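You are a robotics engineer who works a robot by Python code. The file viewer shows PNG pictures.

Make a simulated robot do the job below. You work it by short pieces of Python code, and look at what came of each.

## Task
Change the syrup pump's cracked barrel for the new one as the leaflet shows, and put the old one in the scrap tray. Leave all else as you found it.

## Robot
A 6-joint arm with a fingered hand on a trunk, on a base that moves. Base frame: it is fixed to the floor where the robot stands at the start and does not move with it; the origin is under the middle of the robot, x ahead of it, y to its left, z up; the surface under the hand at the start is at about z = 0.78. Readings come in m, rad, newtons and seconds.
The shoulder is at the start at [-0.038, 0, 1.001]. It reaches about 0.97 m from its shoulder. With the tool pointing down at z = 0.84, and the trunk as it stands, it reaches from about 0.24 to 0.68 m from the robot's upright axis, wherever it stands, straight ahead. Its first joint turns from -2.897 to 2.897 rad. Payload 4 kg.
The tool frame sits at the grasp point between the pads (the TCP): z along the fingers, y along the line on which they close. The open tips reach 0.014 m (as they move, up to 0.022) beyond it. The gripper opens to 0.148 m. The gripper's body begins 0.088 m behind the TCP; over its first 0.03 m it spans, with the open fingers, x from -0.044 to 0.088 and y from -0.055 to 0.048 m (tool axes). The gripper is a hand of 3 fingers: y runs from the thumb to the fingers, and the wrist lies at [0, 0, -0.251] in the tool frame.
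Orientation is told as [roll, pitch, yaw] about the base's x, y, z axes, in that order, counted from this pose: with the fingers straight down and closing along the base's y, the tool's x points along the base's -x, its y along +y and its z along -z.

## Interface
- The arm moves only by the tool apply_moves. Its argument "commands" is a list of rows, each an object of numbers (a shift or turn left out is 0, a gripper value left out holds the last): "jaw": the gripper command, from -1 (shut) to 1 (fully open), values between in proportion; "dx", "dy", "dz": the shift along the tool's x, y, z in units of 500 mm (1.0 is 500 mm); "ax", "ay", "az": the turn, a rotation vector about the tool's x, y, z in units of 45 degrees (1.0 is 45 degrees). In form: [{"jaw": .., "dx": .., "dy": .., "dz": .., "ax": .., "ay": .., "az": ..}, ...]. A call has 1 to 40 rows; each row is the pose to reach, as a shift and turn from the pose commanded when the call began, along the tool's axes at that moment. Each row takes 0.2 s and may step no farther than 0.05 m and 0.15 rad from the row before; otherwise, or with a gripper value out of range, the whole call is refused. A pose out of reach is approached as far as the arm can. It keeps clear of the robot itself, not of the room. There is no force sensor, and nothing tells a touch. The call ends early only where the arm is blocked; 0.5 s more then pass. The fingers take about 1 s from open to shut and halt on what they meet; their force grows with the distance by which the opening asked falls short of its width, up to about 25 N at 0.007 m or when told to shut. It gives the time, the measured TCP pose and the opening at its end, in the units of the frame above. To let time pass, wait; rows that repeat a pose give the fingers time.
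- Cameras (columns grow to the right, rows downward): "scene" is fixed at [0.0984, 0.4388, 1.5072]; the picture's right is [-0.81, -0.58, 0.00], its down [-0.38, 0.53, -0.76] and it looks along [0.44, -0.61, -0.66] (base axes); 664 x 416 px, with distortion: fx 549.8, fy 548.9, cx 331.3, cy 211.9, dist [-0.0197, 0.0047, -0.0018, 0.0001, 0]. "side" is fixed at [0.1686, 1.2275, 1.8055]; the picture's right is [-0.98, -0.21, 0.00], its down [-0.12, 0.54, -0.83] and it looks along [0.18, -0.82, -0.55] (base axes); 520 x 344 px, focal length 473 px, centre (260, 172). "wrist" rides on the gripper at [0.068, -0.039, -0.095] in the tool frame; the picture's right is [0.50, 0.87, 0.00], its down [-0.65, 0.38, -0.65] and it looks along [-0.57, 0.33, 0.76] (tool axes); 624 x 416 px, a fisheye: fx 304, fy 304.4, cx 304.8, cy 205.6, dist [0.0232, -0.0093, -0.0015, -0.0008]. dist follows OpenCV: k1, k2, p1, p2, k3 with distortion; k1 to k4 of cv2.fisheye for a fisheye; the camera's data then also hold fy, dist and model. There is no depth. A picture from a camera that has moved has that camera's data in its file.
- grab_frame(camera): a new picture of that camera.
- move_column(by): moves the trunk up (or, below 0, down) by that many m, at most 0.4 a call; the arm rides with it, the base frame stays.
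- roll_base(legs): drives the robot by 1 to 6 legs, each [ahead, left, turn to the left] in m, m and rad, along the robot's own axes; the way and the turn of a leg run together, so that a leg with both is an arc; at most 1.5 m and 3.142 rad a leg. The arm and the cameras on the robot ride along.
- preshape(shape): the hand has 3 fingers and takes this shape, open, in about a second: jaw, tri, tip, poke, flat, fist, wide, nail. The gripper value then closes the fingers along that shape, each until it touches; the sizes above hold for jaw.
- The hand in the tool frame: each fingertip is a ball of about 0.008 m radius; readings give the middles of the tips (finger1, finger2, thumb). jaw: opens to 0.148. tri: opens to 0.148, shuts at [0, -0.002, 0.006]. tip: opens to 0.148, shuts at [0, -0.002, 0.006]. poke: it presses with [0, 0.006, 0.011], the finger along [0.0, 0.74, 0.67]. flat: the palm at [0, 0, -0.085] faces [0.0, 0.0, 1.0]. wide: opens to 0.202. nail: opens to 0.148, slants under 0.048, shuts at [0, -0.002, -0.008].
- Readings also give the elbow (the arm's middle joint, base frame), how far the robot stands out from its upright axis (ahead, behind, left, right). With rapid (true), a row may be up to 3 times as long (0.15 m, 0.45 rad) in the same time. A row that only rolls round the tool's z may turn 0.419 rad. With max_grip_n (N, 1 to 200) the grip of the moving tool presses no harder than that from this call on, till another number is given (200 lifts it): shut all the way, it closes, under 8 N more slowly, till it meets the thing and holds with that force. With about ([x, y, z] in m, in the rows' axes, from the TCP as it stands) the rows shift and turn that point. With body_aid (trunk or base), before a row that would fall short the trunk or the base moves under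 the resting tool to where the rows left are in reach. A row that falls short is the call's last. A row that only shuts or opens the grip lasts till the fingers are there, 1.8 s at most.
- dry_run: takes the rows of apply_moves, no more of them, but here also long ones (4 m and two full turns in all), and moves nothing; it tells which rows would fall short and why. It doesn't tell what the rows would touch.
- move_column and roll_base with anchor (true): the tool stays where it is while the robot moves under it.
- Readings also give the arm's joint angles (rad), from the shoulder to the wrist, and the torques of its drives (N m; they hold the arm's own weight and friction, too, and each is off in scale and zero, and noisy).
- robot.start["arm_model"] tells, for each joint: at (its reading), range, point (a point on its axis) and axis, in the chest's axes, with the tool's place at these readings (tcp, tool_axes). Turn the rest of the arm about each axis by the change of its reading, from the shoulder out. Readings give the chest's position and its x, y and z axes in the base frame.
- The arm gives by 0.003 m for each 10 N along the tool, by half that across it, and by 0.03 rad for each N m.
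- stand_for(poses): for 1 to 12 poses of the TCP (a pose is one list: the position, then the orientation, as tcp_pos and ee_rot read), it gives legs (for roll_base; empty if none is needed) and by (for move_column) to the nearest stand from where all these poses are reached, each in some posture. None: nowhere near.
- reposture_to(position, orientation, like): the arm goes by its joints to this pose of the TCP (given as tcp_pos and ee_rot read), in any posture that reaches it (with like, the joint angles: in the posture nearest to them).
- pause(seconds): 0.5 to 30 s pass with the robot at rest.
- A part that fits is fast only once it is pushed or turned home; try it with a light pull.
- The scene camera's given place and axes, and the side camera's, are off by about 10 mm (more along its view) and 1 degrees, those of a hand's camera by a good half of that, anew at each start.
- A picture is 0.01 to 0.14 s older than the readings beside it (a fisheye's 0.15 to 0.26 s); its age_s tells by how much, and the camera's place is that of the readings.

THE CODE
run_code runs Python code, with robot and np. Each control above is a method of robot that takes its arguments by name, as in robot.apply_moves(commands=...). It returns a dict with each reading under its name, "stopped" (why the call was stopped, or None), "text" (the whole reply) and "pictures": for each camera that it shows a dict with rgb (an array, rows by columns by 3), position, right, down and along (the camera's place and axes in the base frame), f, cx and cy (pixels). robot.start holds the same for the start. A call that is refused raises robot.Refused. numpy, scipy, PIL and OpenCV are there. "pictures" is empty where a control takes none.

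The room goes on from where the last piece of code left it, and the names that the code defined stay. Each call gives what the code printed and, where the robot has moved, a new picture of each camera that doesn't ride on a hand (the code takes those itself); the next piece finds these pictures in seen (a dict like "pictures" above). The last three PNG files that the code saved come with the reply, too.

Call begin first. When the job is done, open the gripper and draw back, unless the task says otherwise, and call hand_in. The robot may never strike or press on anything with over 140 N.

Request:
begin()

```text
The code runs in /workdir/runs/start0.
time: 0.0
tcp_pos: [0.2377, -0.3499, 1.0904]
ee_rot: [0.002, 0.0, -0.001]
finger_gap: 0.1479
shape: jaw
fingertips: [[0.0712, 0.0405, 0.0056], [-0.0708, 0.0411, 0.0062], [0.0006, -0.0817, 0.0059]]
joint angles: [1.045, 0.051, 0.0, 1.585, 0.173, 1.408, -2.635]
joint torques: [1.93, -12.37, 0.24, -7.51, 0.0, -0.06, 0.04]
elbow: [0.0617, -0.049, 1.3599]
trunk travel left (down, up): [-0.15, 0.167]
robot x, y, heading: [-0.0025, 0.0021, -0.002]
stands out: [0.32, 0.316, 0.361, 0.44]
chest position: [-0.0663, 0.0002, 1.0066]
chest axes: [[0.9806, 0.0, -0.196], [0.0, 1.0, 0.0], [0.196, 0.0, 0.9806]]
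at 0 s; pictures: scene, side
```

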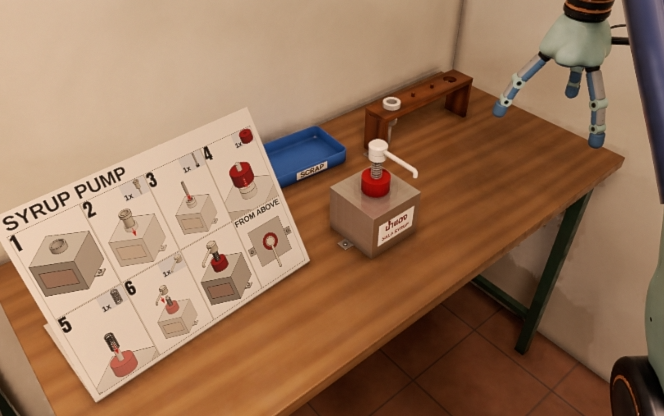

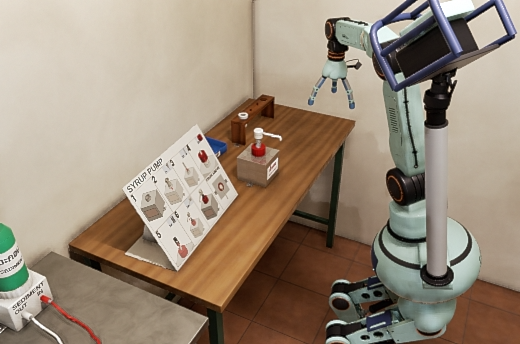

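```python
from PIL import Image
import cv2, json
print({k:(v if k not in('pictures','text') else '..') for k,v in robot.start.items()})
P=robot.start['pictures']
for k,v in P.items(): print(k,{a:b for a,b in v.items() if a!='rgb'})
def save(img,name,crop=None,s=1):
    if isinstance(img,dict): img=img['rgb']
    im=Image.fromarray(img)
    if crop: im=im.crop(crop)
    if s!=1: im=im.resize((int(im.width*s),int(im.height*s)),Image.LANCZOS)
    im.save(name)
save(P['scene'],'a.png',(0,100,320,410),4)
save(P['scene'],'b.png',(260,50,500,270),5)
w=robot.grab_frame(camera='wrist')
print(w['text'])
save(w['pictures']['wrist'],'c.png',None,2)
```

```text
{'stopped': None, 'text': '..', 'time': 0.0, 'tcp_pos': [0.2377, -0.3499, 1.0904], 'ee_rot': [0.002, 0.0, -0.001], 'finger_gap': 0.1479, 'shape': 'jaw', 'fingertips': [[0.0712, 0.0405, 0.0056], [-0.0708, 0.0411, 0.0062], [0.0006, -0.0817, 0.0059]], 'joint angles': [1.045, 0.051, 0.0, 1.585, 0.173, 1.408, -2.635], 'joint torques': [1.93, -12.37, 0.24, -7.51, 0.0, -0.06, 0.04], 'elbow': [0.0617, -0.049, 1.3599], 'trunk travel left (down, up)': [-0.15, 0.167], 'robot x, y, heading': [-0.0025, 0.0021, -0.002], 'stands out': [0.32, 0.316, 0.361, 0.44], 'chest position': [-0.0663, 0.0002, 1.0066], 'chest axes': [[0.9806, 0.0, -0.196], [0.0, 1.0, 0.0], [0.196, 0.0, 0.9806]], 'pictures': '..', 'arm_model': {'at': [1.04528, 0.04992, 0.0, 1.58441, 0.17314, 1.40918, -2.63562], 'range': [[-2.86234, 2.86234], [-1.46608, 2.05949], [0.0, 0.0], [0.03491, 2.56563], [-2.86234, 2.86234], [-2.00713, 2.00713], [-3.00197, 3.00197]], 'point': [[0.03, 0.0, -0.1675], [0.03, 0.0, 0.0], [0.0328, -0.0049, 0.1122], [0.0584, -0.049, 0.372], [0.115, -0.1466, 0.4029], [0.2327, -0.3495, 0.388], [0.2465, -0.3495, 0.3193]], 'axis': [[0.0, 0.0, -1.0], [0.865, 0.5017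, 0.0], [0.0, 0.0, 0.0], [0.865, 0.5017, 0.0], [0.5007, -0.8633, -0.0636], [0.8576, 0.4847, 0.1719], [0.1966, -0.0001, -0.9805]], 'slides': [False, False, False, False, False, False, False], 'tcp': [0.282, -0.3495, 0.1422], 'tool_axes': [[-0.9805, -0.0001, -0.1966], [-0.0001, 1.0, -0.0001], [0.1966, -0.0001, -0.9805]]}}
scene {'position': array([0.0984, 0.4388, 1.5072]), 'right': array([-0.8127, -0.5827,  0.    ]), 'down': array([-0.382 ,  0.5328, -0.7551]), 'along': array([ 0.44  , -0.6137, -0.6556]), 'f': 549.8, 'cx': 331.3, 'cy': 211.9, 'fy': 548.9, 'dist': array([-0.0197,  0.0047, -0.0018,  0.0001,  0.    ]), 'model': 'radial', 'age_s': 0.045}
wrist {'position': array([ 0.1701, -0.3886,  1.185 ]), 'right': array([-0.5004,  0.8658, -0.0009]), 'down': array([0.6552, 0.3793, 0.6533]), 'along': array([ 0.5659,  0.3263, -0.7571]), 'f': 304.0, 'cx': 304.8, 'cy': 205.6, 'fy': 304.4, 'dist': array([ 0.0232, -0.0093, -0.0015, -0.0008]), 'model': 'fisheye', 'age_s': 0.192}
side {'position': array([0.1686, 1.2275, 1.8055]), 'right': array([-0.9772, -0.2123,  0.    ]), 'down': array([-0.1171,  0.5389, -0.8342]), 'along': array([ 0.1771, -0.8152, -0.5515]), 'f': 472.6, 'cx': 260.0, 'cy': 172.0, 'age_s': 0.046}
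taken
at 0 s; pictures: a.png, b.png, c.png
```

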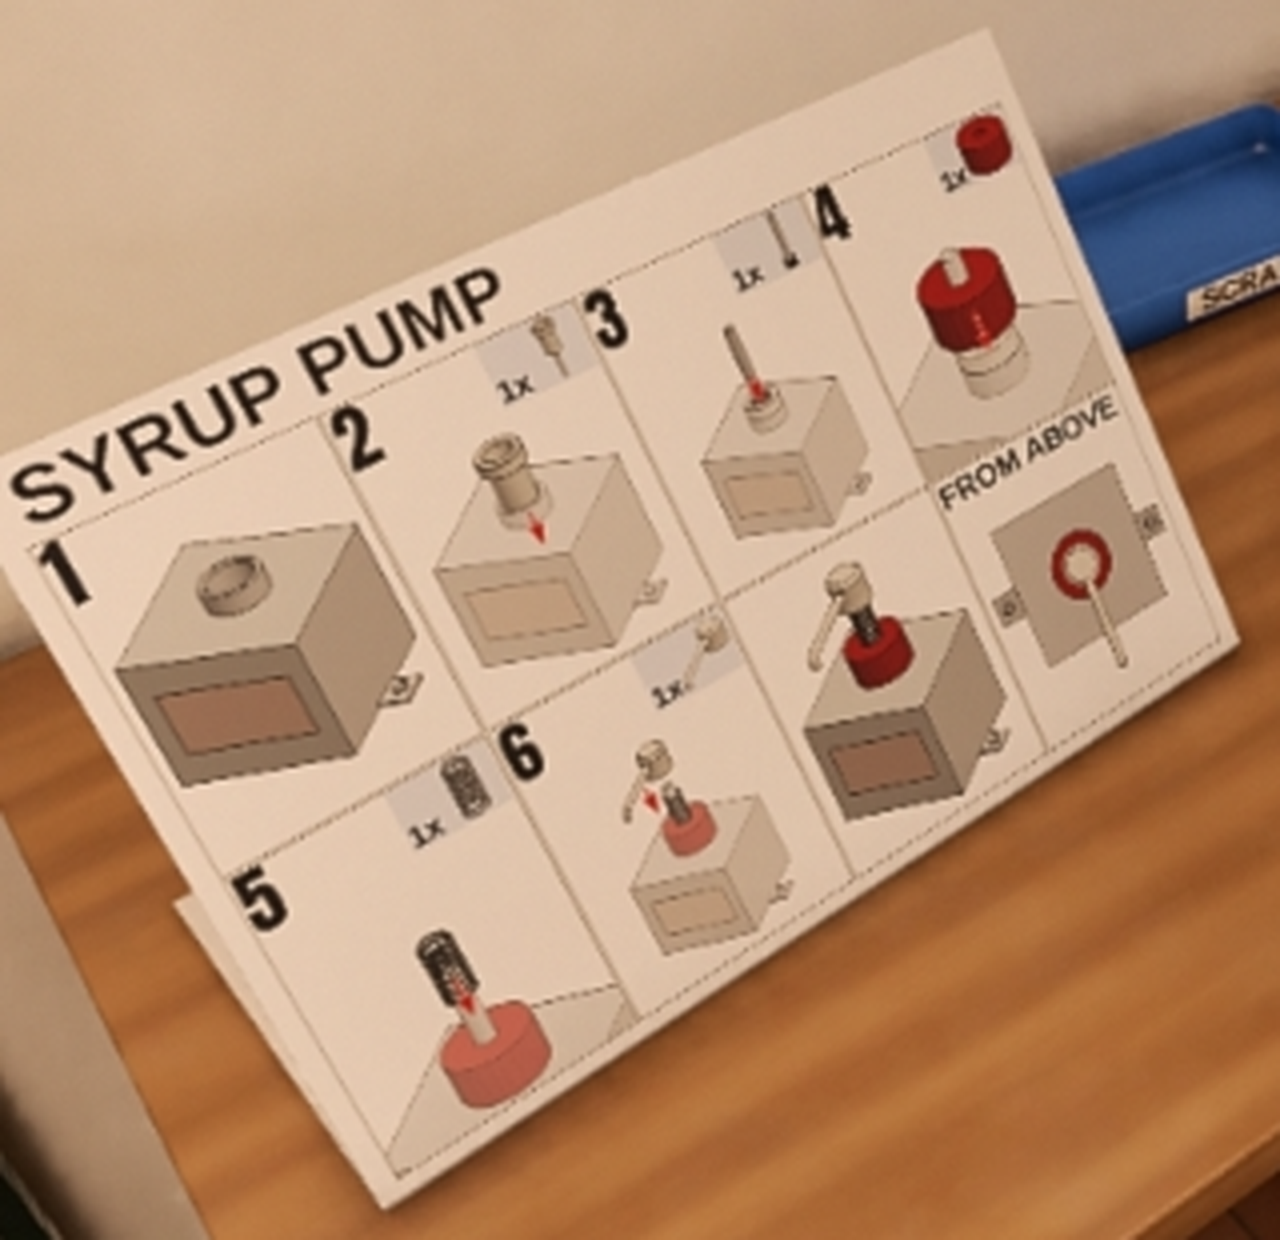

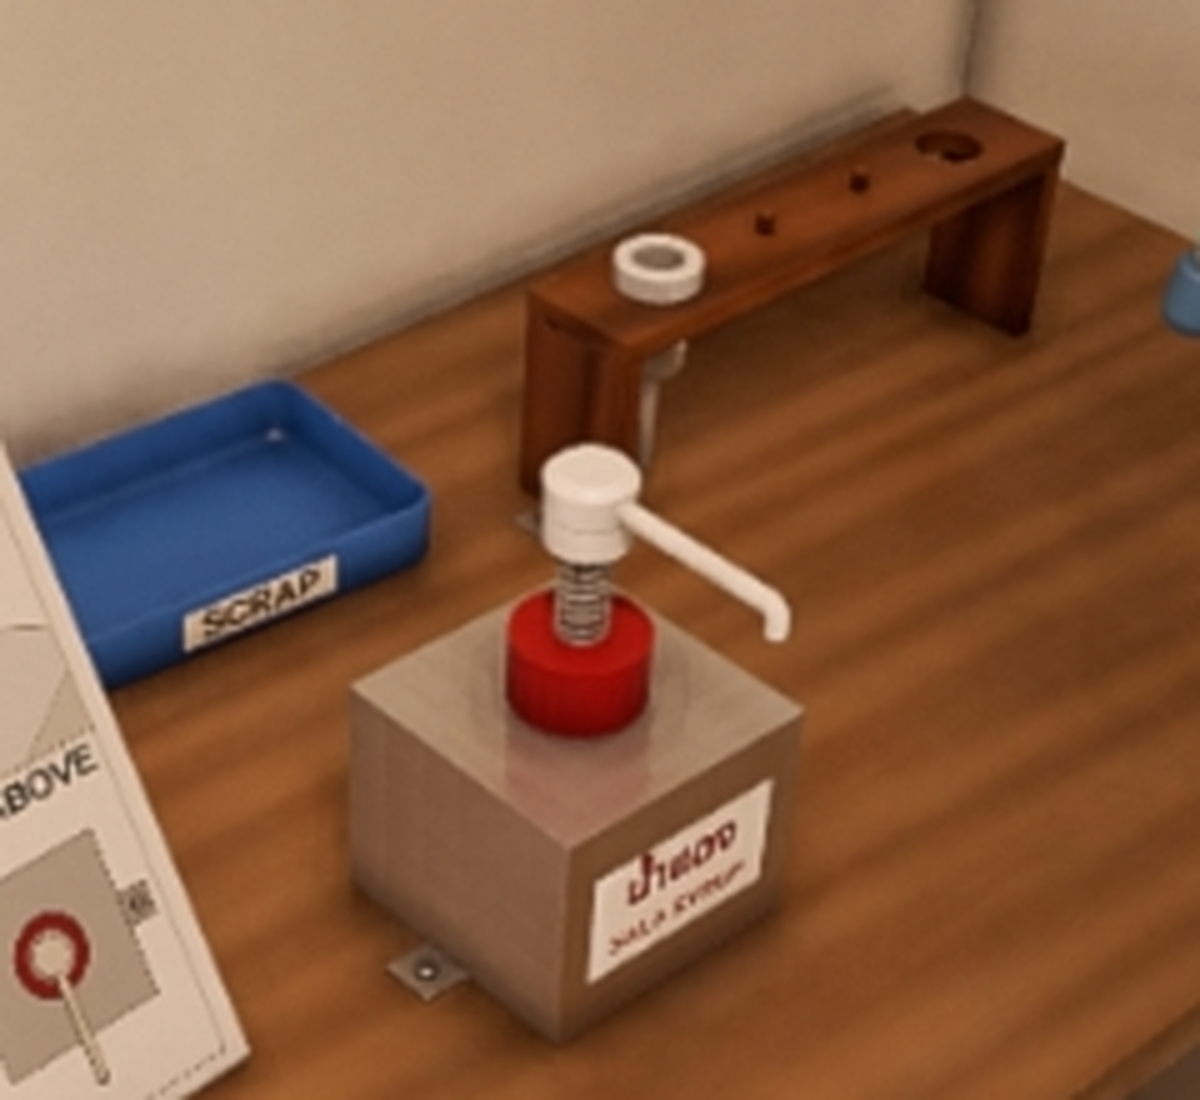

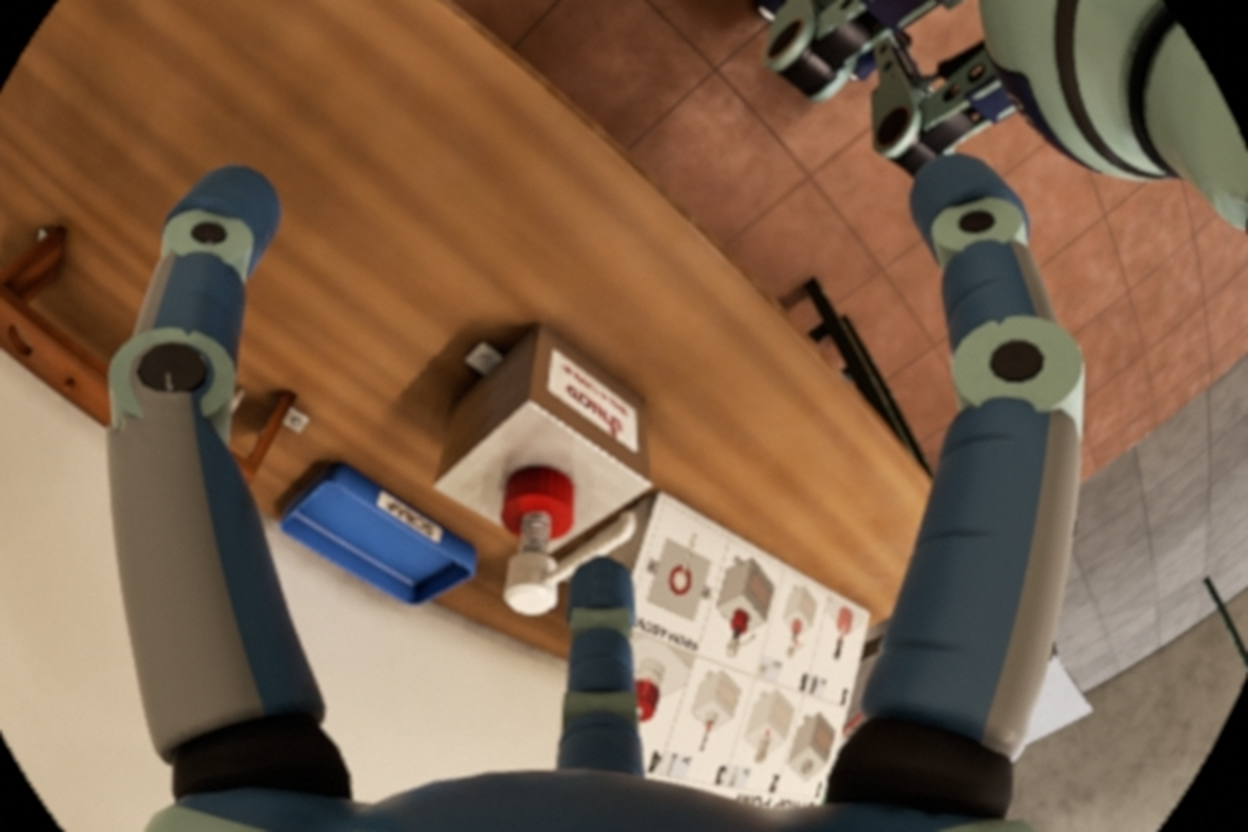

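```python
from scipy.spatial.transform import Rotation as Rot
from scipy.optimize import least_squares
np.set_printoptions(precision=4,suppress=True,linewidth=160)
R0=np.diag([-1.,1,-1])
def Rof(rpy): return Rot.from_euler('xyz',rpy).as_matrix()@R0
def rpyof(R): return Rot.from_matrix(R@R0.T).as_euler('xyz')
def camR(c): return np.array([c['right'],c['down'],c['along']])
def Kof(c): return np.array([[c['f'],0,c['cx']],[0,c.get('fy',c['f']),c['cy']],[0,0,1.]])
def proj(c,X):
    X=np.atleast_2d(np.array(X,float)); Y=(X-c['position'])@camR(c).T
    m=c.get('model')
    if m=='fisheye':
        r=np.hypot(Y[:,0],Y[:,1]); th=np.arctan2(r,Y[:,2]); k=c['dist']
        td=th*(1+k[0]*th**2+k[1]*th**4+k[2]*th**6+k[3]*th**8)
        s=td/np.maximum(r,1e-12)
        return np.c_[c['f']*Y[:,0]*s+c['cx'],c['fy']*Y[:,1]*s+c['cy']]
    d=c.get('dist',np.zeros(5))
    return cv2.projectPoints(Y.reshape(-1,1,3),np.zeros(3),np.zeros(3),Kof(c),np.array(d,float))[0].reshape(-1,2)
def ray(c,uv):
    uv=np.array(uv,float).reshape(-1,2)
    if c.get('model')=='fisheye':
        x=(uv[:,0]-c['cx'])/c['f'];y=(uv[:,1]-c['cy'])/c['fy'];td=np.hypot(x,y);th=td.copy();k=c['dist']
        for i in range(20): th=td/(1+k[0]*th**2+k[1]*th**4+k[2]*th**6+k[3]*th**8)
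        s=np.sin(th)/np.maximum(td,1e-12); d=np.c_[x*s,y*s,np.cos(th)]
    else:
        p=cv2.undistortPoints(uv.reshape(-1,1,2),Kof(c),np.array(c.get('dist',np.zeros(5)),float)).reshape(-1,2)
        d=np.c_[p,np.ones(len(p))]
    d=d@camR(c); d/=np.linalg.norm(d,axis=1)[:,None]
    return d[0] if len(d)==1 else d
def onz(c,uv,z):
    d=ray(c,uv); p=c['position']
    if d.ndim==1: return p+d*(z-p[2])/d[2]
    return p+d*((z-p[2])/d[:,2])[:,None]
def tri(obs):
    A=np.zeros((3,3));b=np.zeros(3)
    for c,uv in obs:
        d=ray(c,uv);M=np.eye(3)-np.outer(d,d);A+=M;b+=M@c['position']
    X=np.linalg.solve(A,b)
    return X,[ (proj(c,X)[0]-uv).round(1).tolist() for c,uv in obs]
S0=P['scene'];D0=P['side'];W0=P['wrist']
print('head top',tri([(S0,(378.4,144.5)),(D0,(258.5,130)),(W0,(265,298))]))
print('tank corner top front-left',tri([(S0,(373.4,219)),(W0,(325,243))]))
print('tank corner top front-right',tri([(S0,(420.5,192)),(W0,(264.5,201))]))
print('tank corner bot front-right',tri([(S0,(415.5,232)),(W0,(270,162))]))
print('newbarrel',tri([(S0,(391.8,102)),(D0,(243,115))]))
for n,uv in dict(tankFL=(371.5,258),rackfoot=(465,117),tray=(345.5,160),leafR=(310,263),leafL=(97,402),tablecorner=(623,158)).items(): print(n,onz(S0,uv,0.78))
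save(D0,'a.png',(110,70,370,290),5)
```

```text
head top (array([ 0.4971, -0.2613,  0.9733]), [[1.2, -2.8], [0.2, 2.0], [-0.5, 1.9]])
tank corner top front-left (array([ 0.4567, -0.1869,  0.8684]), [[-0.1, -0.2], [0.1, -0.2]])
tank corner top front-right (array([ 0.4274, -0.3035,  0.8668]), [[-0.2, -0.4], [0.3, -0.5]])
tank corner bot front-right (array([ 0.4279, -0.3042,  0.7657]), [[-0.7, -0.9], [0.7, -1.2]])
newbarrel (array([ 0.6195, -0.5167,  0.8986]), [[-0.2, -2.5], [0.4, 1.2]])
tankFL [ 0.4508 -0.1797  0.78  ]
rackfoot [ 0.5253 -0.7353  0.78  ]
tray [ 0.6649 -0.4065  0.78  ]
leafR [ 0.5351 -0.1036  0.78  ]
leafL [0.6168 0.2984 0.78  ]
tablecorner [ 0.1537 -0.7826  0.78  ]
at 0 s; pictures: a.png
```

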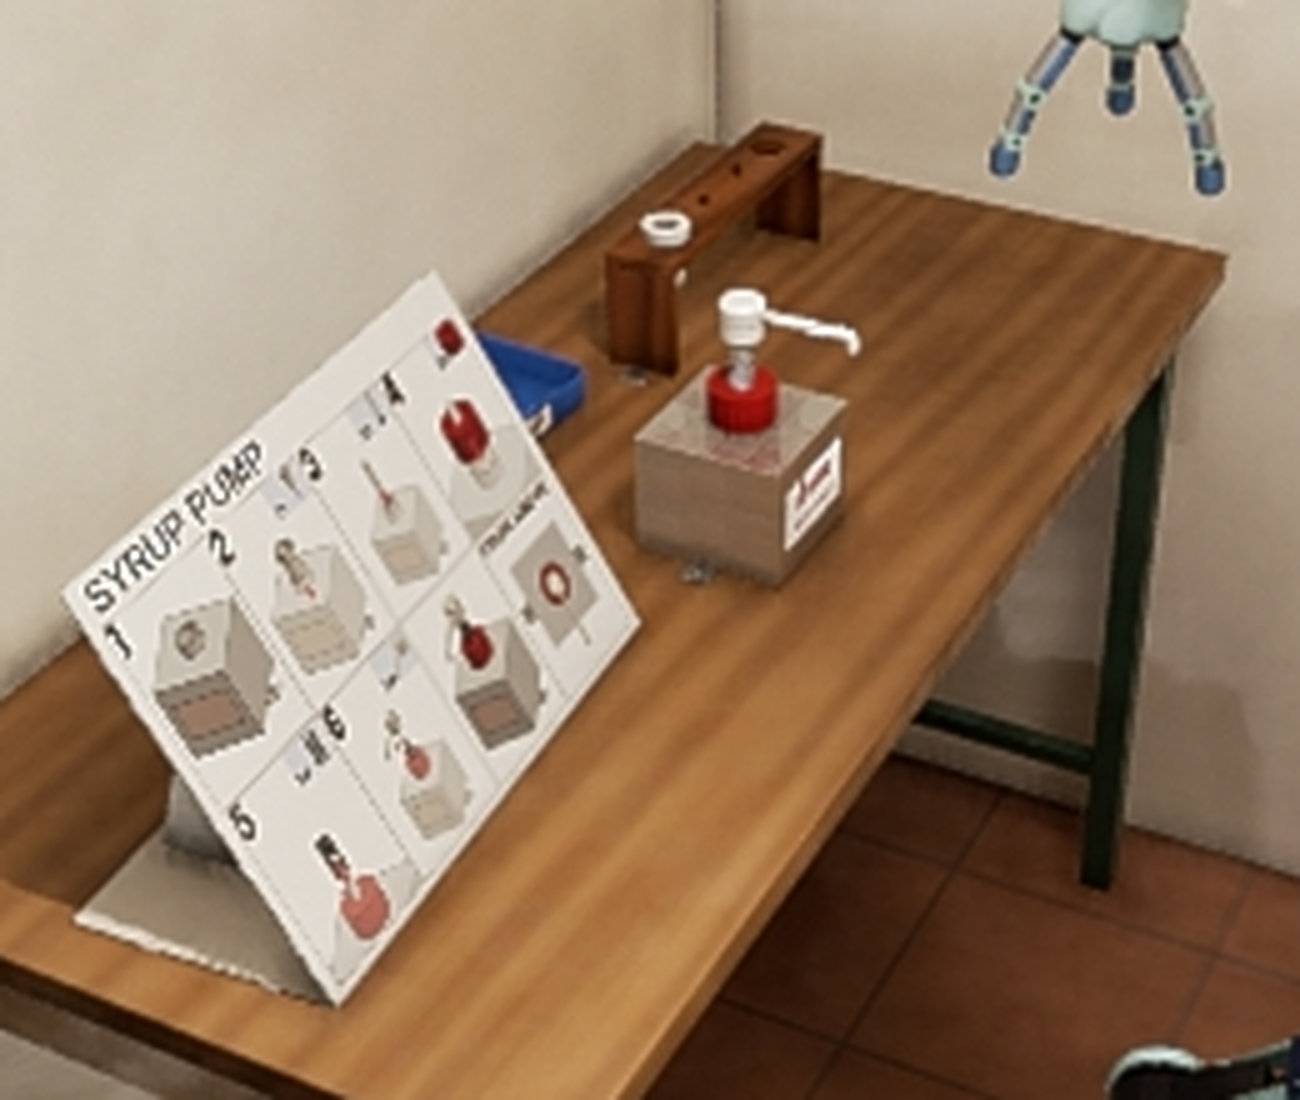

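```python
print('leaf TR',tri([(S0,(247.5,107)),(D0,(196.5,124))]))
print('leaf BR',tri([(S0,(310,263)),(D0,(238,194.5))]))
print('leaf BL',tri([(S0,(97,402)),(D0,(177.5,271))]))
print('table corner',tri([(S0,(623,158)),(D0,(355,121.5))]))
print(onz(S0,(272,415),0.77),onz(D0,(222,306),0.77),onz(D0,(70,243),0.77))
class St: pass
st=St(); st.p=np.array(robot.start['tcp_pos']); st.R=Rof([0,0,0]); st.r=robot.start; st.jaw=1.0
def sync(r=None):
    r=r or st.r
    st.r=r; st.p=np.array(r['tcp_pos']); st.R=Rof(r['ee_rot'])
def brief(r):
    print('t',r['time'],'tcp',r['tcp_pos'],'rot',np.degrees(r['ee_rot']).round(1),'gap',r['finger_gap'],'stopped',r['stopped'],'q',r['joint angles'])
def row(p,R,jaw=None,p0=None,Rb=None):
    p0=st.p if p0 is None else p0; Rb=st.R if Rb is None else Rb
    d=Rb.T@(np.array(p)-p0)/0.5; a=Rot.from_matrix(Rb.T@R).as_rotvec()/(np.pi/4)
    o=dict(dx=float(d[0]),dy=float(d[1]),dz=float(d[2]),ax=float(a[0]),ay=float(a[1]),az=float(a[2]))
    if jaw is not None:o['jaw']=float(jaw)
    return o
def interp(p0,Ra,p1,Rb,step=0.03,astep=0.12):
    rv=Rot.from_matrix(Rb@Ra.T).as_rotvec()
    n=max(1,int(np.ceil(max(np.linalg.norm(p1-p0)/step,np.linalg.norm(rv)/astep)-1e-9)))
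    return [(p0+(p1-p0)*i/n,Rot.from_rotvec(rv*i/n).as_matrix()@Ra) for i in range(1,n+1)]
def run(poses,jaw=None,quiet=False,**kw):
    i=0
    while i<len(poses):
        ch=[]
        for q in poses[i:i+40]:
            if ch and np.linalg.norm(Rot.from_matrix(st.R.T@q[1]).as_rotvec())>2.9: break
            ch.append(q)
        r=robot.apply_moves(commands=[row(p,R,jaw) for p,R in ch],**kw); st.r=r; i+=len(ch)
        if jaw is not None: st.jaw=jaw
        if r['stopped']:
            print('STOPPED',r['text']); sync(r); return r
        st.p,st.R=np.array(ch[-1][0]),ch[-1][1]
    if not quiet: brief(r)
    return r
def go(p=None,R=None,step=0.03,astep=0.12,jaw=None,quiet=False,**kw):
    p=st.p if p is None else np.array(p,float); R=st.R if R is None else R
    return run(interp(st.p,st.R,p,R,step,astep),jaw,quiet,**kw)
def rel(d,**kw): return go(st.p+np.array(d,float),**kw)
def Ry(deg): return Rof([0,0,np.radians(deg)])
def dry(p,R):
    r=robot.dry_run(commands=[row(np.array(p,float),R)]); print(r['text']); return r
def wrist():
    r=robot.grab_frame(camera='wrist'); c=r['pictures']['wrist']; c['tcp']=np.array(st.r['tcp_pos']); c['rot']=np.array(st.r['ee_rot']); c['tips']=np.array(st.r['fingertips']); return c
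def cam(n): return robot.grab_frame(camera=n)['pictures'][n]
dry([0.5,0.05,1.05],Ry(-44))
```

```text
leaf TR (array([ 0.6886, -0.1418,  1.0399]), [[-0.4, -3.4], [0.5, 1.6]])
leaf BR (array([ 0.5332, -0.0974,  0.7951]), [[-1.5, -3.4], [1.2, 1.4]])
leaf BL (array([0.6174, 0.2979, 0.7866]), [[-1.3, -2.9], [1.0, 1.1]])
table corner (array([ 0.1521, -0.7033,  0.8288]), [[-0.7, -0.9], [0.4, 0.4]])
[0.4023 0.1613 0.77  ] [0.4609 0.3795 0.77  ] [1.0137 0.2347 0.77  ]
every row is in reach
fingertips at the last pose, as now bent (base frame): [[0.477, 0.129, 1.045], [0.579, 0.031, 1.045], [0.443, -0.009, 1.044]]
at 0 s; pictures: scene, side
```

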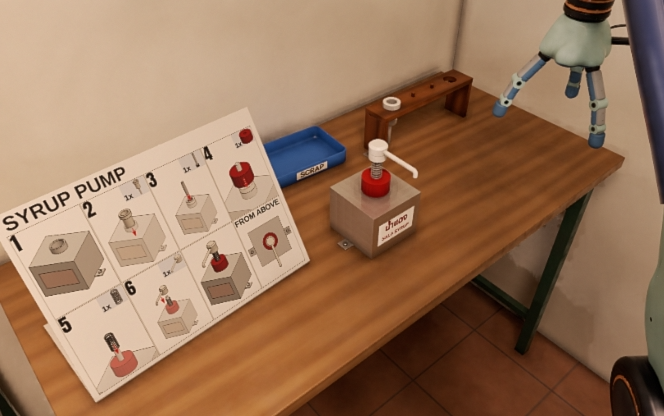

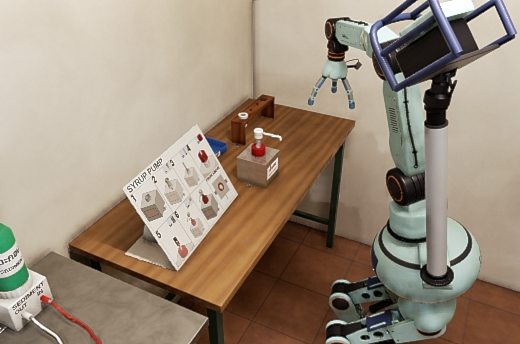

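```python
go([0.36,-0.15,1.09],Ry(-22),quiet=True)
go([0.50,-0.0,1.0],Ry(-44))
w=wrist(); save(w['rgb'][::-1,::-1],'a.png',None,2.5)
```

```text
t 4.1 tcp [0.4982, 0.0019, 0.9998] rot [ -0.2  -0.2 -43.9] gap 0.1479 stopped None q [-0.005, 0.248, 0.0, 1.442, -0.005, 1.253, -0.799]
at 4 s; pictures: scene, side, a.png
```

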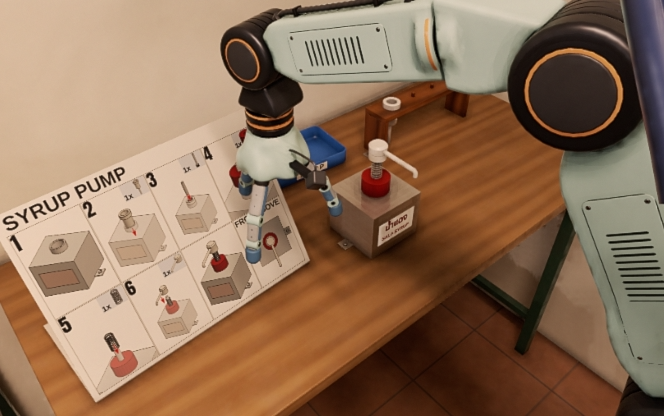

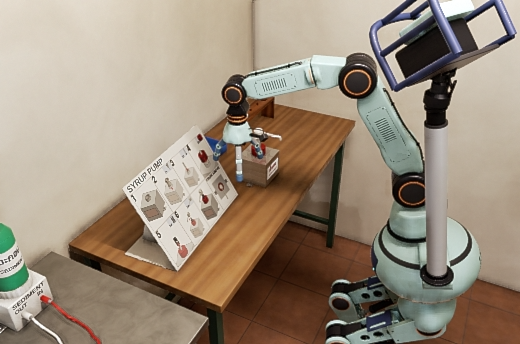

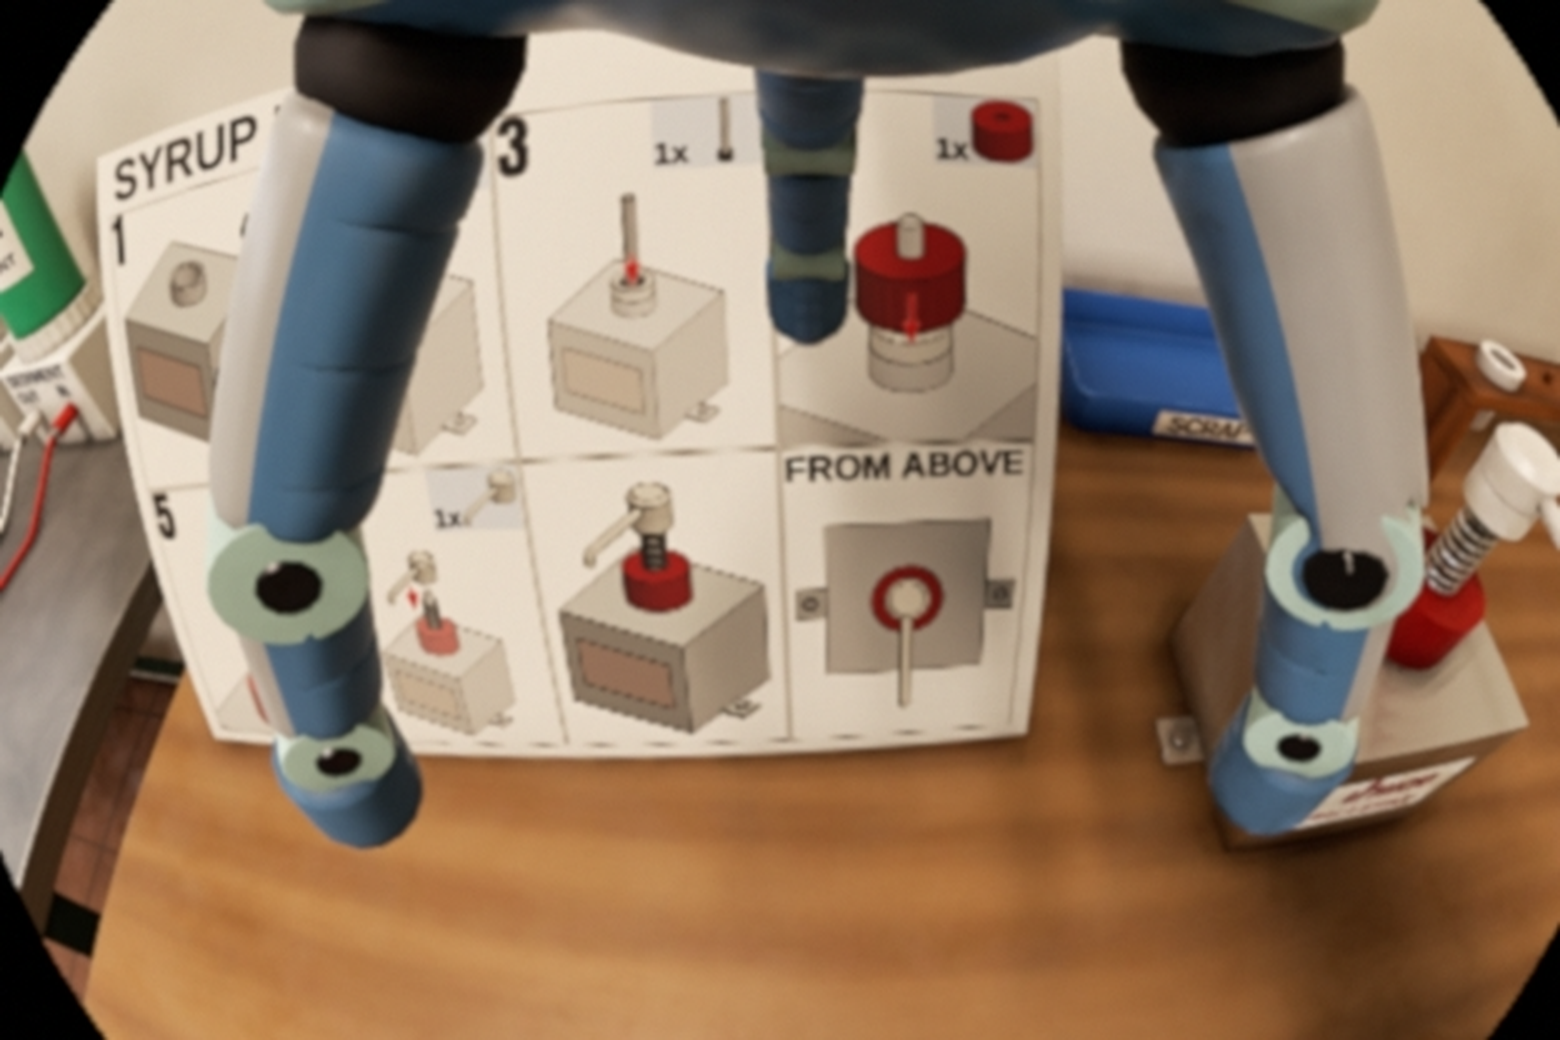

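```python
go([0.525,0.0,1.03],quiet=True)
go([0.52,-0.055,1.04],quiet=True)
w=wrist(); save(w['rgb'][::-1,::-1],'a.png',(170,20,470,320),4)
go([0.565,0.19,1.02],quiet=True)
w=wrist(); save(w['rgb'][::-1,::-1],'b.png',None,2.5)
```

```text
at 8 s; pictures: scene, side, a.png, b.png
```

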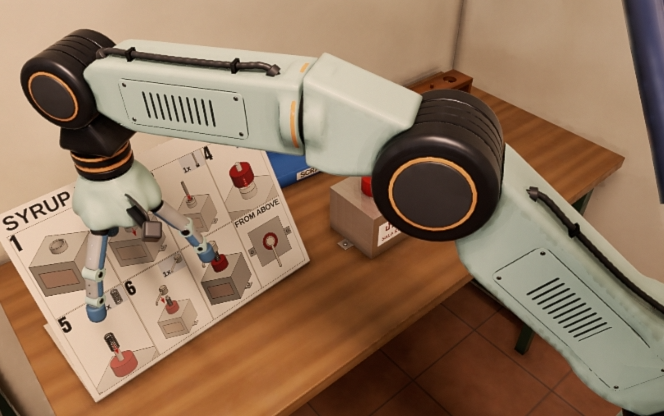

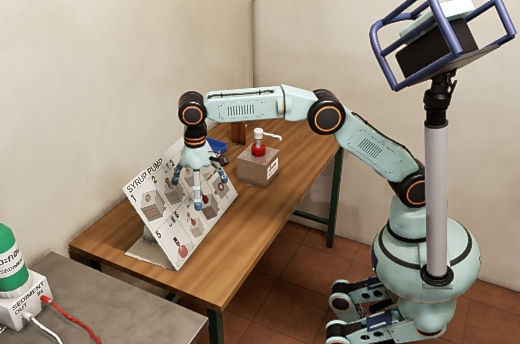

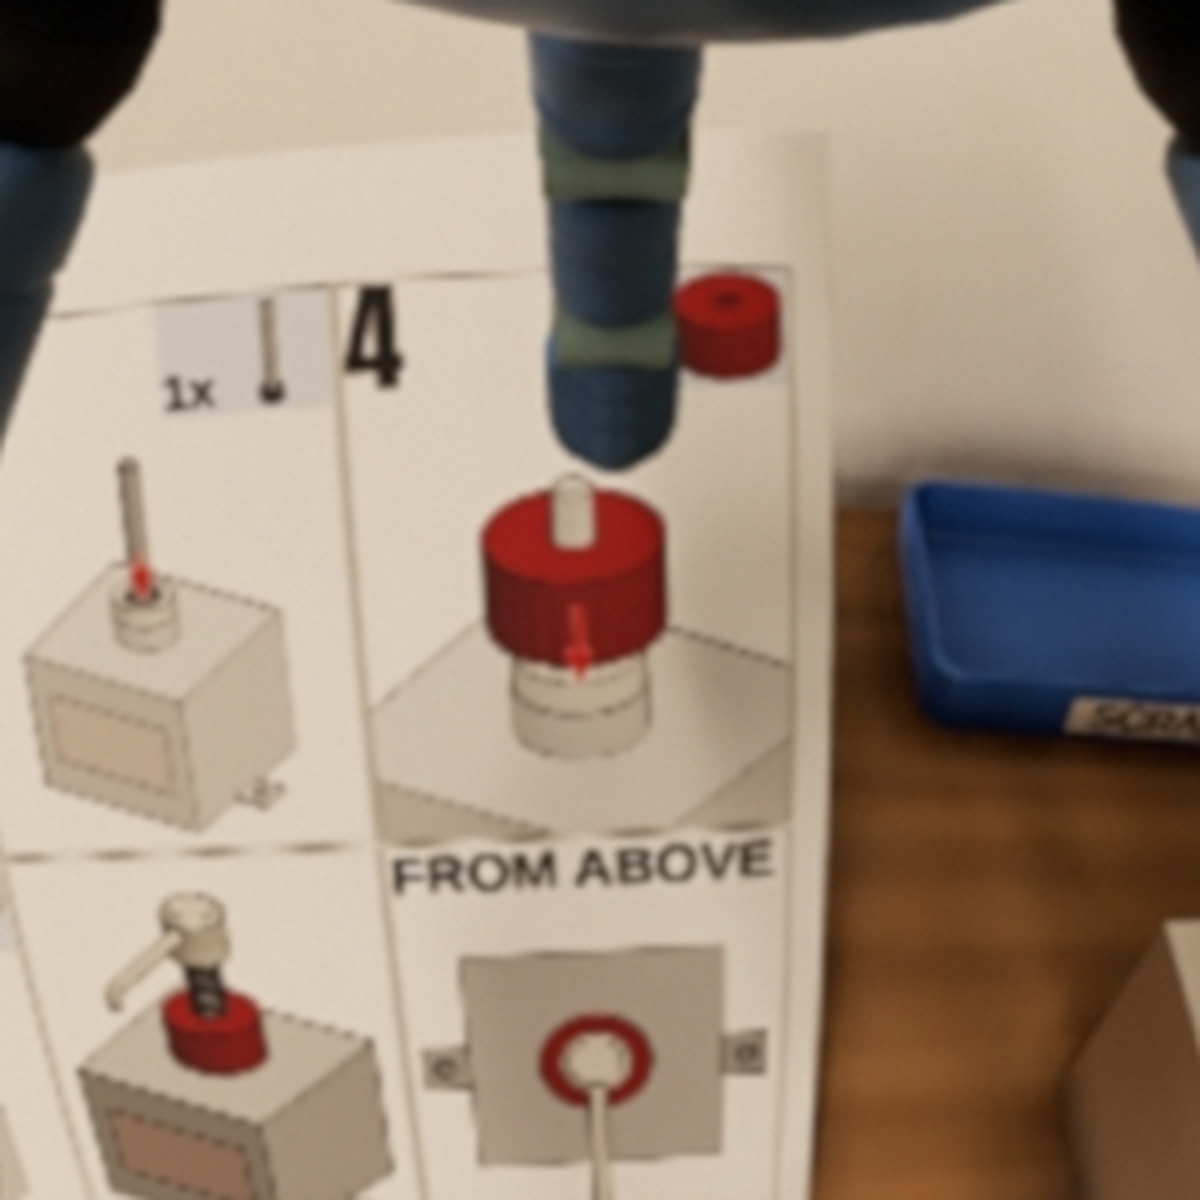

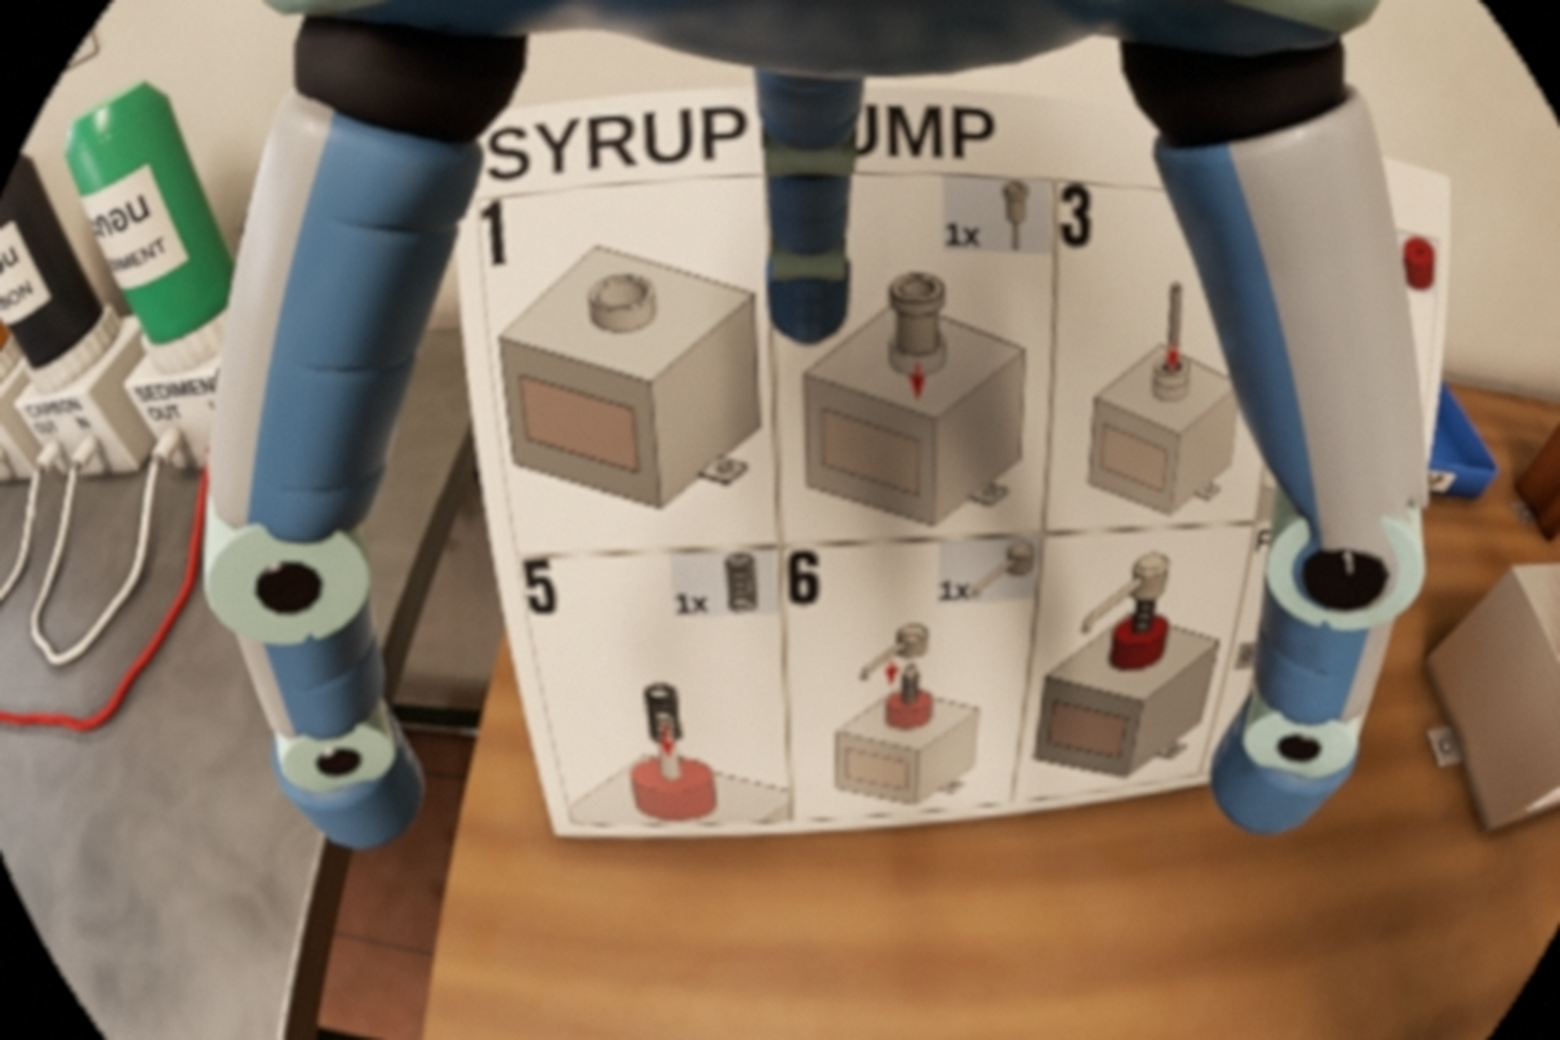

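```python
go([0.46,0.15,1.08],quiet=True)
r=go([0.36,-0.05,1.12],Ry(-30))
print(r['text'])
y=np.radians(-44)
poses=[[0.5,-0.26,0.89,0,0,y],[0.5,-0.26,1.10,0,0,y],[0.62,-0.52,0.89,0,0,y],[0.62,-0.52,1.05,0,0,y],[0.59,-0.65,0.9,0,0,y],[0.59,-0.65,1.05,0,0,y],[0.72,-0.35,0.82,0,0,y]]
print(robot.stand_for(poses=poses)['text'])
```

```text
t 11.6 tcp [0.3587, -0.0508, 1.1172] rot [ -0.1   0.  -30.2] gap 0.1479 stopped None q [0.159, -0.159, 0.0, 1.658, 0.031, 1.447, -1.206]
time: 11.6
tcp_pos: [0.3587, -0.0508, 1.1172]
ee_rot: [-0.001, 0.0, -0.527]
finger_gap: 0.1479
shape: jaw
fingertips: [[0.0712, 0.0405, 0.0056], [-0.0708, 0.0411, 0.0062], [0.0006, -0.0817, 0.0059]]
joint angles: [0.159, -0.159, 0.0, 1.658, 0.031, 1.447, -1.206]
joint torques: [0.33, -10.02, 0.1, -7.79, -0.01, 0.07, 0.01]
elbow: [0.0159, 0.003, 1.3707]
joints allow a turn about the tool's z of: [4.189, -1.745]
trunk travel left (down, up): [-0.15, 0.167]
robot x, y, heading: [-0.0025, 0.0021, -0.002]
stands out: [0.449, 0.316, 0.361, 0.26]
chest position: [-0.0661, 0.0003, 1.0066]
chest axes: [[0.9806, 0.0, -0.1962], [0.0, 1.0, -0.0001], [0.1962, 0.0001, 0.9806]]
legs: [[0.15, -0.375, 0.0]]
by: 0.1
at 12 s; pictures: scene, side
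```

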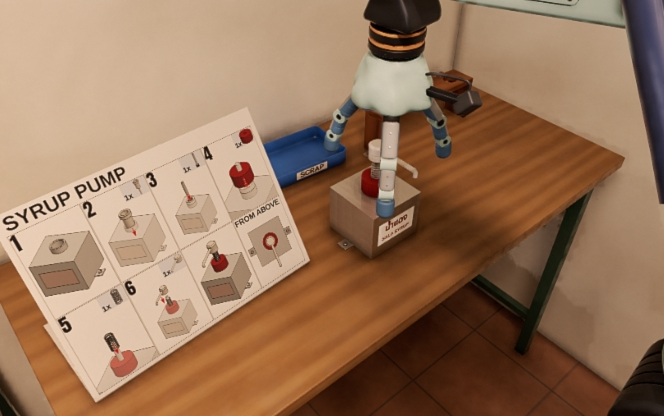

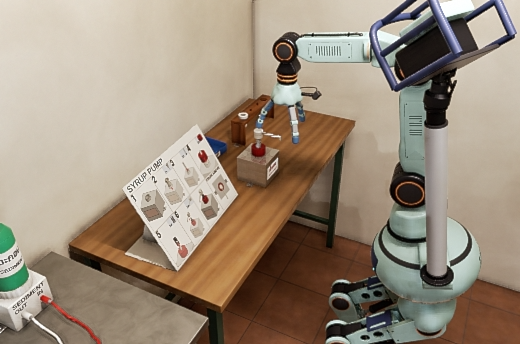

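```python
u=np.array([0.970,-0.245,0]);v=np.array([0.245,0.970,0]);u/=np.linalg.norm(u);v/=np.linalg.norm(v)
r=robot.roll_base(legs=[[0,0,-0.245],[0.0,-0.29,0]]); sync(r); print(r['text'])
```

```text
time: 15.4
tcp_pos: [0.2634, -0.4181, 1.119]
ee_rot: [-0.005, 0.0, -0.777]
finger_gap: 0.1479
shape: jaw
fingertips: [[0.0712, 0.0405, 0.0056], [-0.0708, 0.0411, 0.0062], [0.0006, -0.0817, 0.0059]]
joint angles: [0.159, -0.157, 0.0, 1.656, 0.03, 1.449, -1.203]
joint torques: [0.15, -10.4, -0.1, -7.34, -0.07, -0.04, 0.04]
elbow: [-0.0541, -0.2778, 1.3733]
trunk travel left (down, up): [-0.15, 0.167]
robot x, y, heading: [-0.0693, -0.2798, -0.251]
stands out: [0.45, 0.316, 0.36, 0.26]
chest position: [-0.1349, -0.2629, 1.0062]
chest axes: [[0.9498, -0.2437, -0.196], [0.2486, 0.9686, 0.0003], [0.1898, -0.049, 0.9806]]
at 15 s; pictures: scene, side
```

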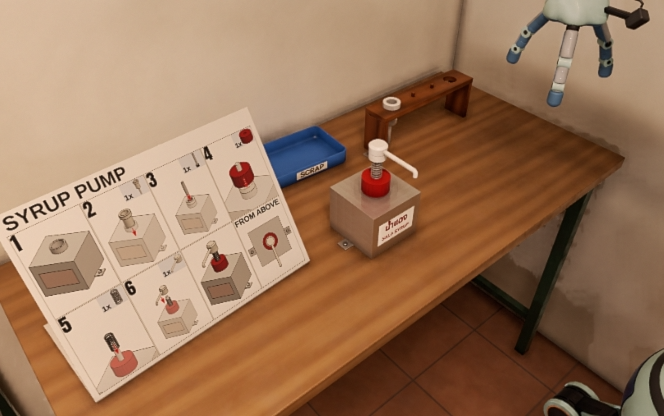

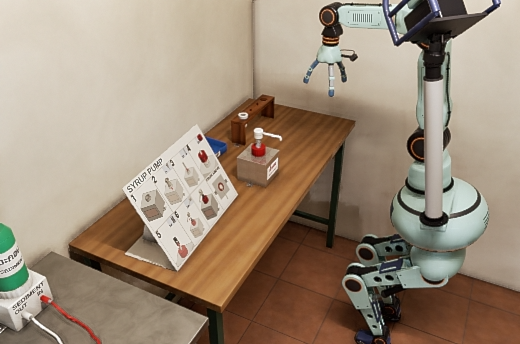

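```python
r=robot.roll_base(legs=[[0.14,0,0]]); sync(r); print(r['text'])
print(robot.stand_for(poses=poses)['text'])
for p in poses: dry(p[:3],Ry(-44))
```

```text
time: 17.0
tcp_pos: [0.4023, -0.4519, 1.1192]
ee_rot: [-0.002, 0.0, -0.774]
finger_gap: 0.1479
shape: jaw
fingertips: [[0.0712, 0.0405, 0.0056], [-0.0708, 0.0411, 0.0062], [0.0006, -0.0817, 0.0059]]
joint angles: [0.157, -0.157, 0.0, 1.656, 0.03, 1.449, -1.203]
joint torques: [0.26, -10.28, 0.17, -7.49, -0.01, 0.06, 0.02]
elbow: [0.0811, -0.3181, 1.3726]
trunk travel left (down, up): [-0.15, 0.167]
robot x, y, heading: [0.0661, -0.3084, -0.248]
stands out: [0.45, 0.315, 0.361, 0.26]
chest position: [0.0034, -0.2982, 1.0068]
chest axes: [[0.9507, -0.24, -0.1963], [0.2448, 0.9696, 0.0], [0.1904, -0.0481, 0.9805]]
legs: [[0.075, 0.0, 0.0]]
by: 0.1
every row is in reach
fingertips at the last pose, as now bent (base frame): [[0.477, -0.18, 0.883], [0.58, -0.279, 0.883], [0.443, -0.318, 0.883]]
every row is in reach
fingertips at the last pose, as now bent (base frame): [[0.477, -0.18, 1.093], [0.58, -0.279, 1.093], [0.443, -0.318, 1.093]]
every row is in reach
fingertips at the last pose, as now bent (base frame): [[0.598, -0.44, 0.883], [0.7, -0.539, 0.883], [0.563, -0.578, 0.883]]
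every row is in reach
fingertips at the last pose, as now bent (base frame): [[0.598, -0.44, 1.043], [0.7, -0.539, 1.043], [0.563, -0.578, 1.043]]
every row is in reach
fingertips at the last pose, as now bent (base frame): [[0.568, -0.57, 0.893], [0.67, -0.669, 0.893], [0.533, -0.708, 0.893]]
every row is in reach
fingertips at the last pose, as now bent (base frame): [[0.568, -0.57, 1.043], [0.67, -0.669, 1.043], [0.533, -0.708, 1.043]]
every row is in reach
fingertips at the last pose, as now bent (base frame): [[0.698, -0.27, 0.813], [0.8, -0.369, 0.813], [0.663, -0.408, 0.813]]
at 17 s; pictures: scene, side
```

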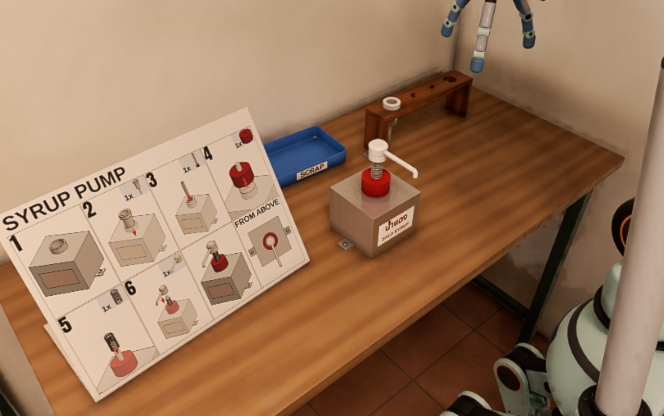

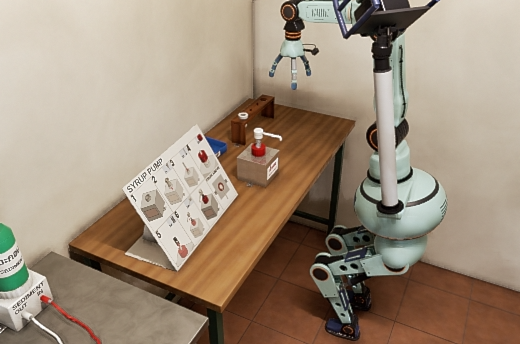

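```python
views=[]
def look(p,R,**kw):
    go(p,R,quiet=True,**kw); robot.pause(seconds=0.5)
    r=robot.grab_frame(camera='wrist'); c=r['pictures']['wrist']
    if 'tcp_pos' in r: st.r=r
    c['tcp']=np.array(st.r['tcp_pos']); c['rot']=np.array(st.r['ee_rot']); views.append(c); return c
c=look([0.49,-0.26,1.06],Ry(-44))
r=robot.grab_frame(camera='wrist'); print(r.keys()); brief(st.r)
Rt=Rof(c['rot']); print(Rt.T@(c['position']-c['tcp']), camR(c)@Rt)
save(c,'a.png',None,2)
```

```text
dict_keys(['stopped', 'text', 'taken', 'pictures'])
t 19.2 tcp [0.4897, -0.258, 1.0587] rot [  0.1  -0.2 -43.9] gap 0.1479 stopped None q [-0.41, 0.031, 0.0, 1.609, -0.084, 1.319, -0.628]
[ 0.0674 -0.038  -0.0949] [[ 0.5003  0.8659  0.0005]
 [-0.6541  0.3783 -0.655 ]
 [-0.5673  0.3274  0.7557]]
at 20 s; pictures: scene, side, a.png
```

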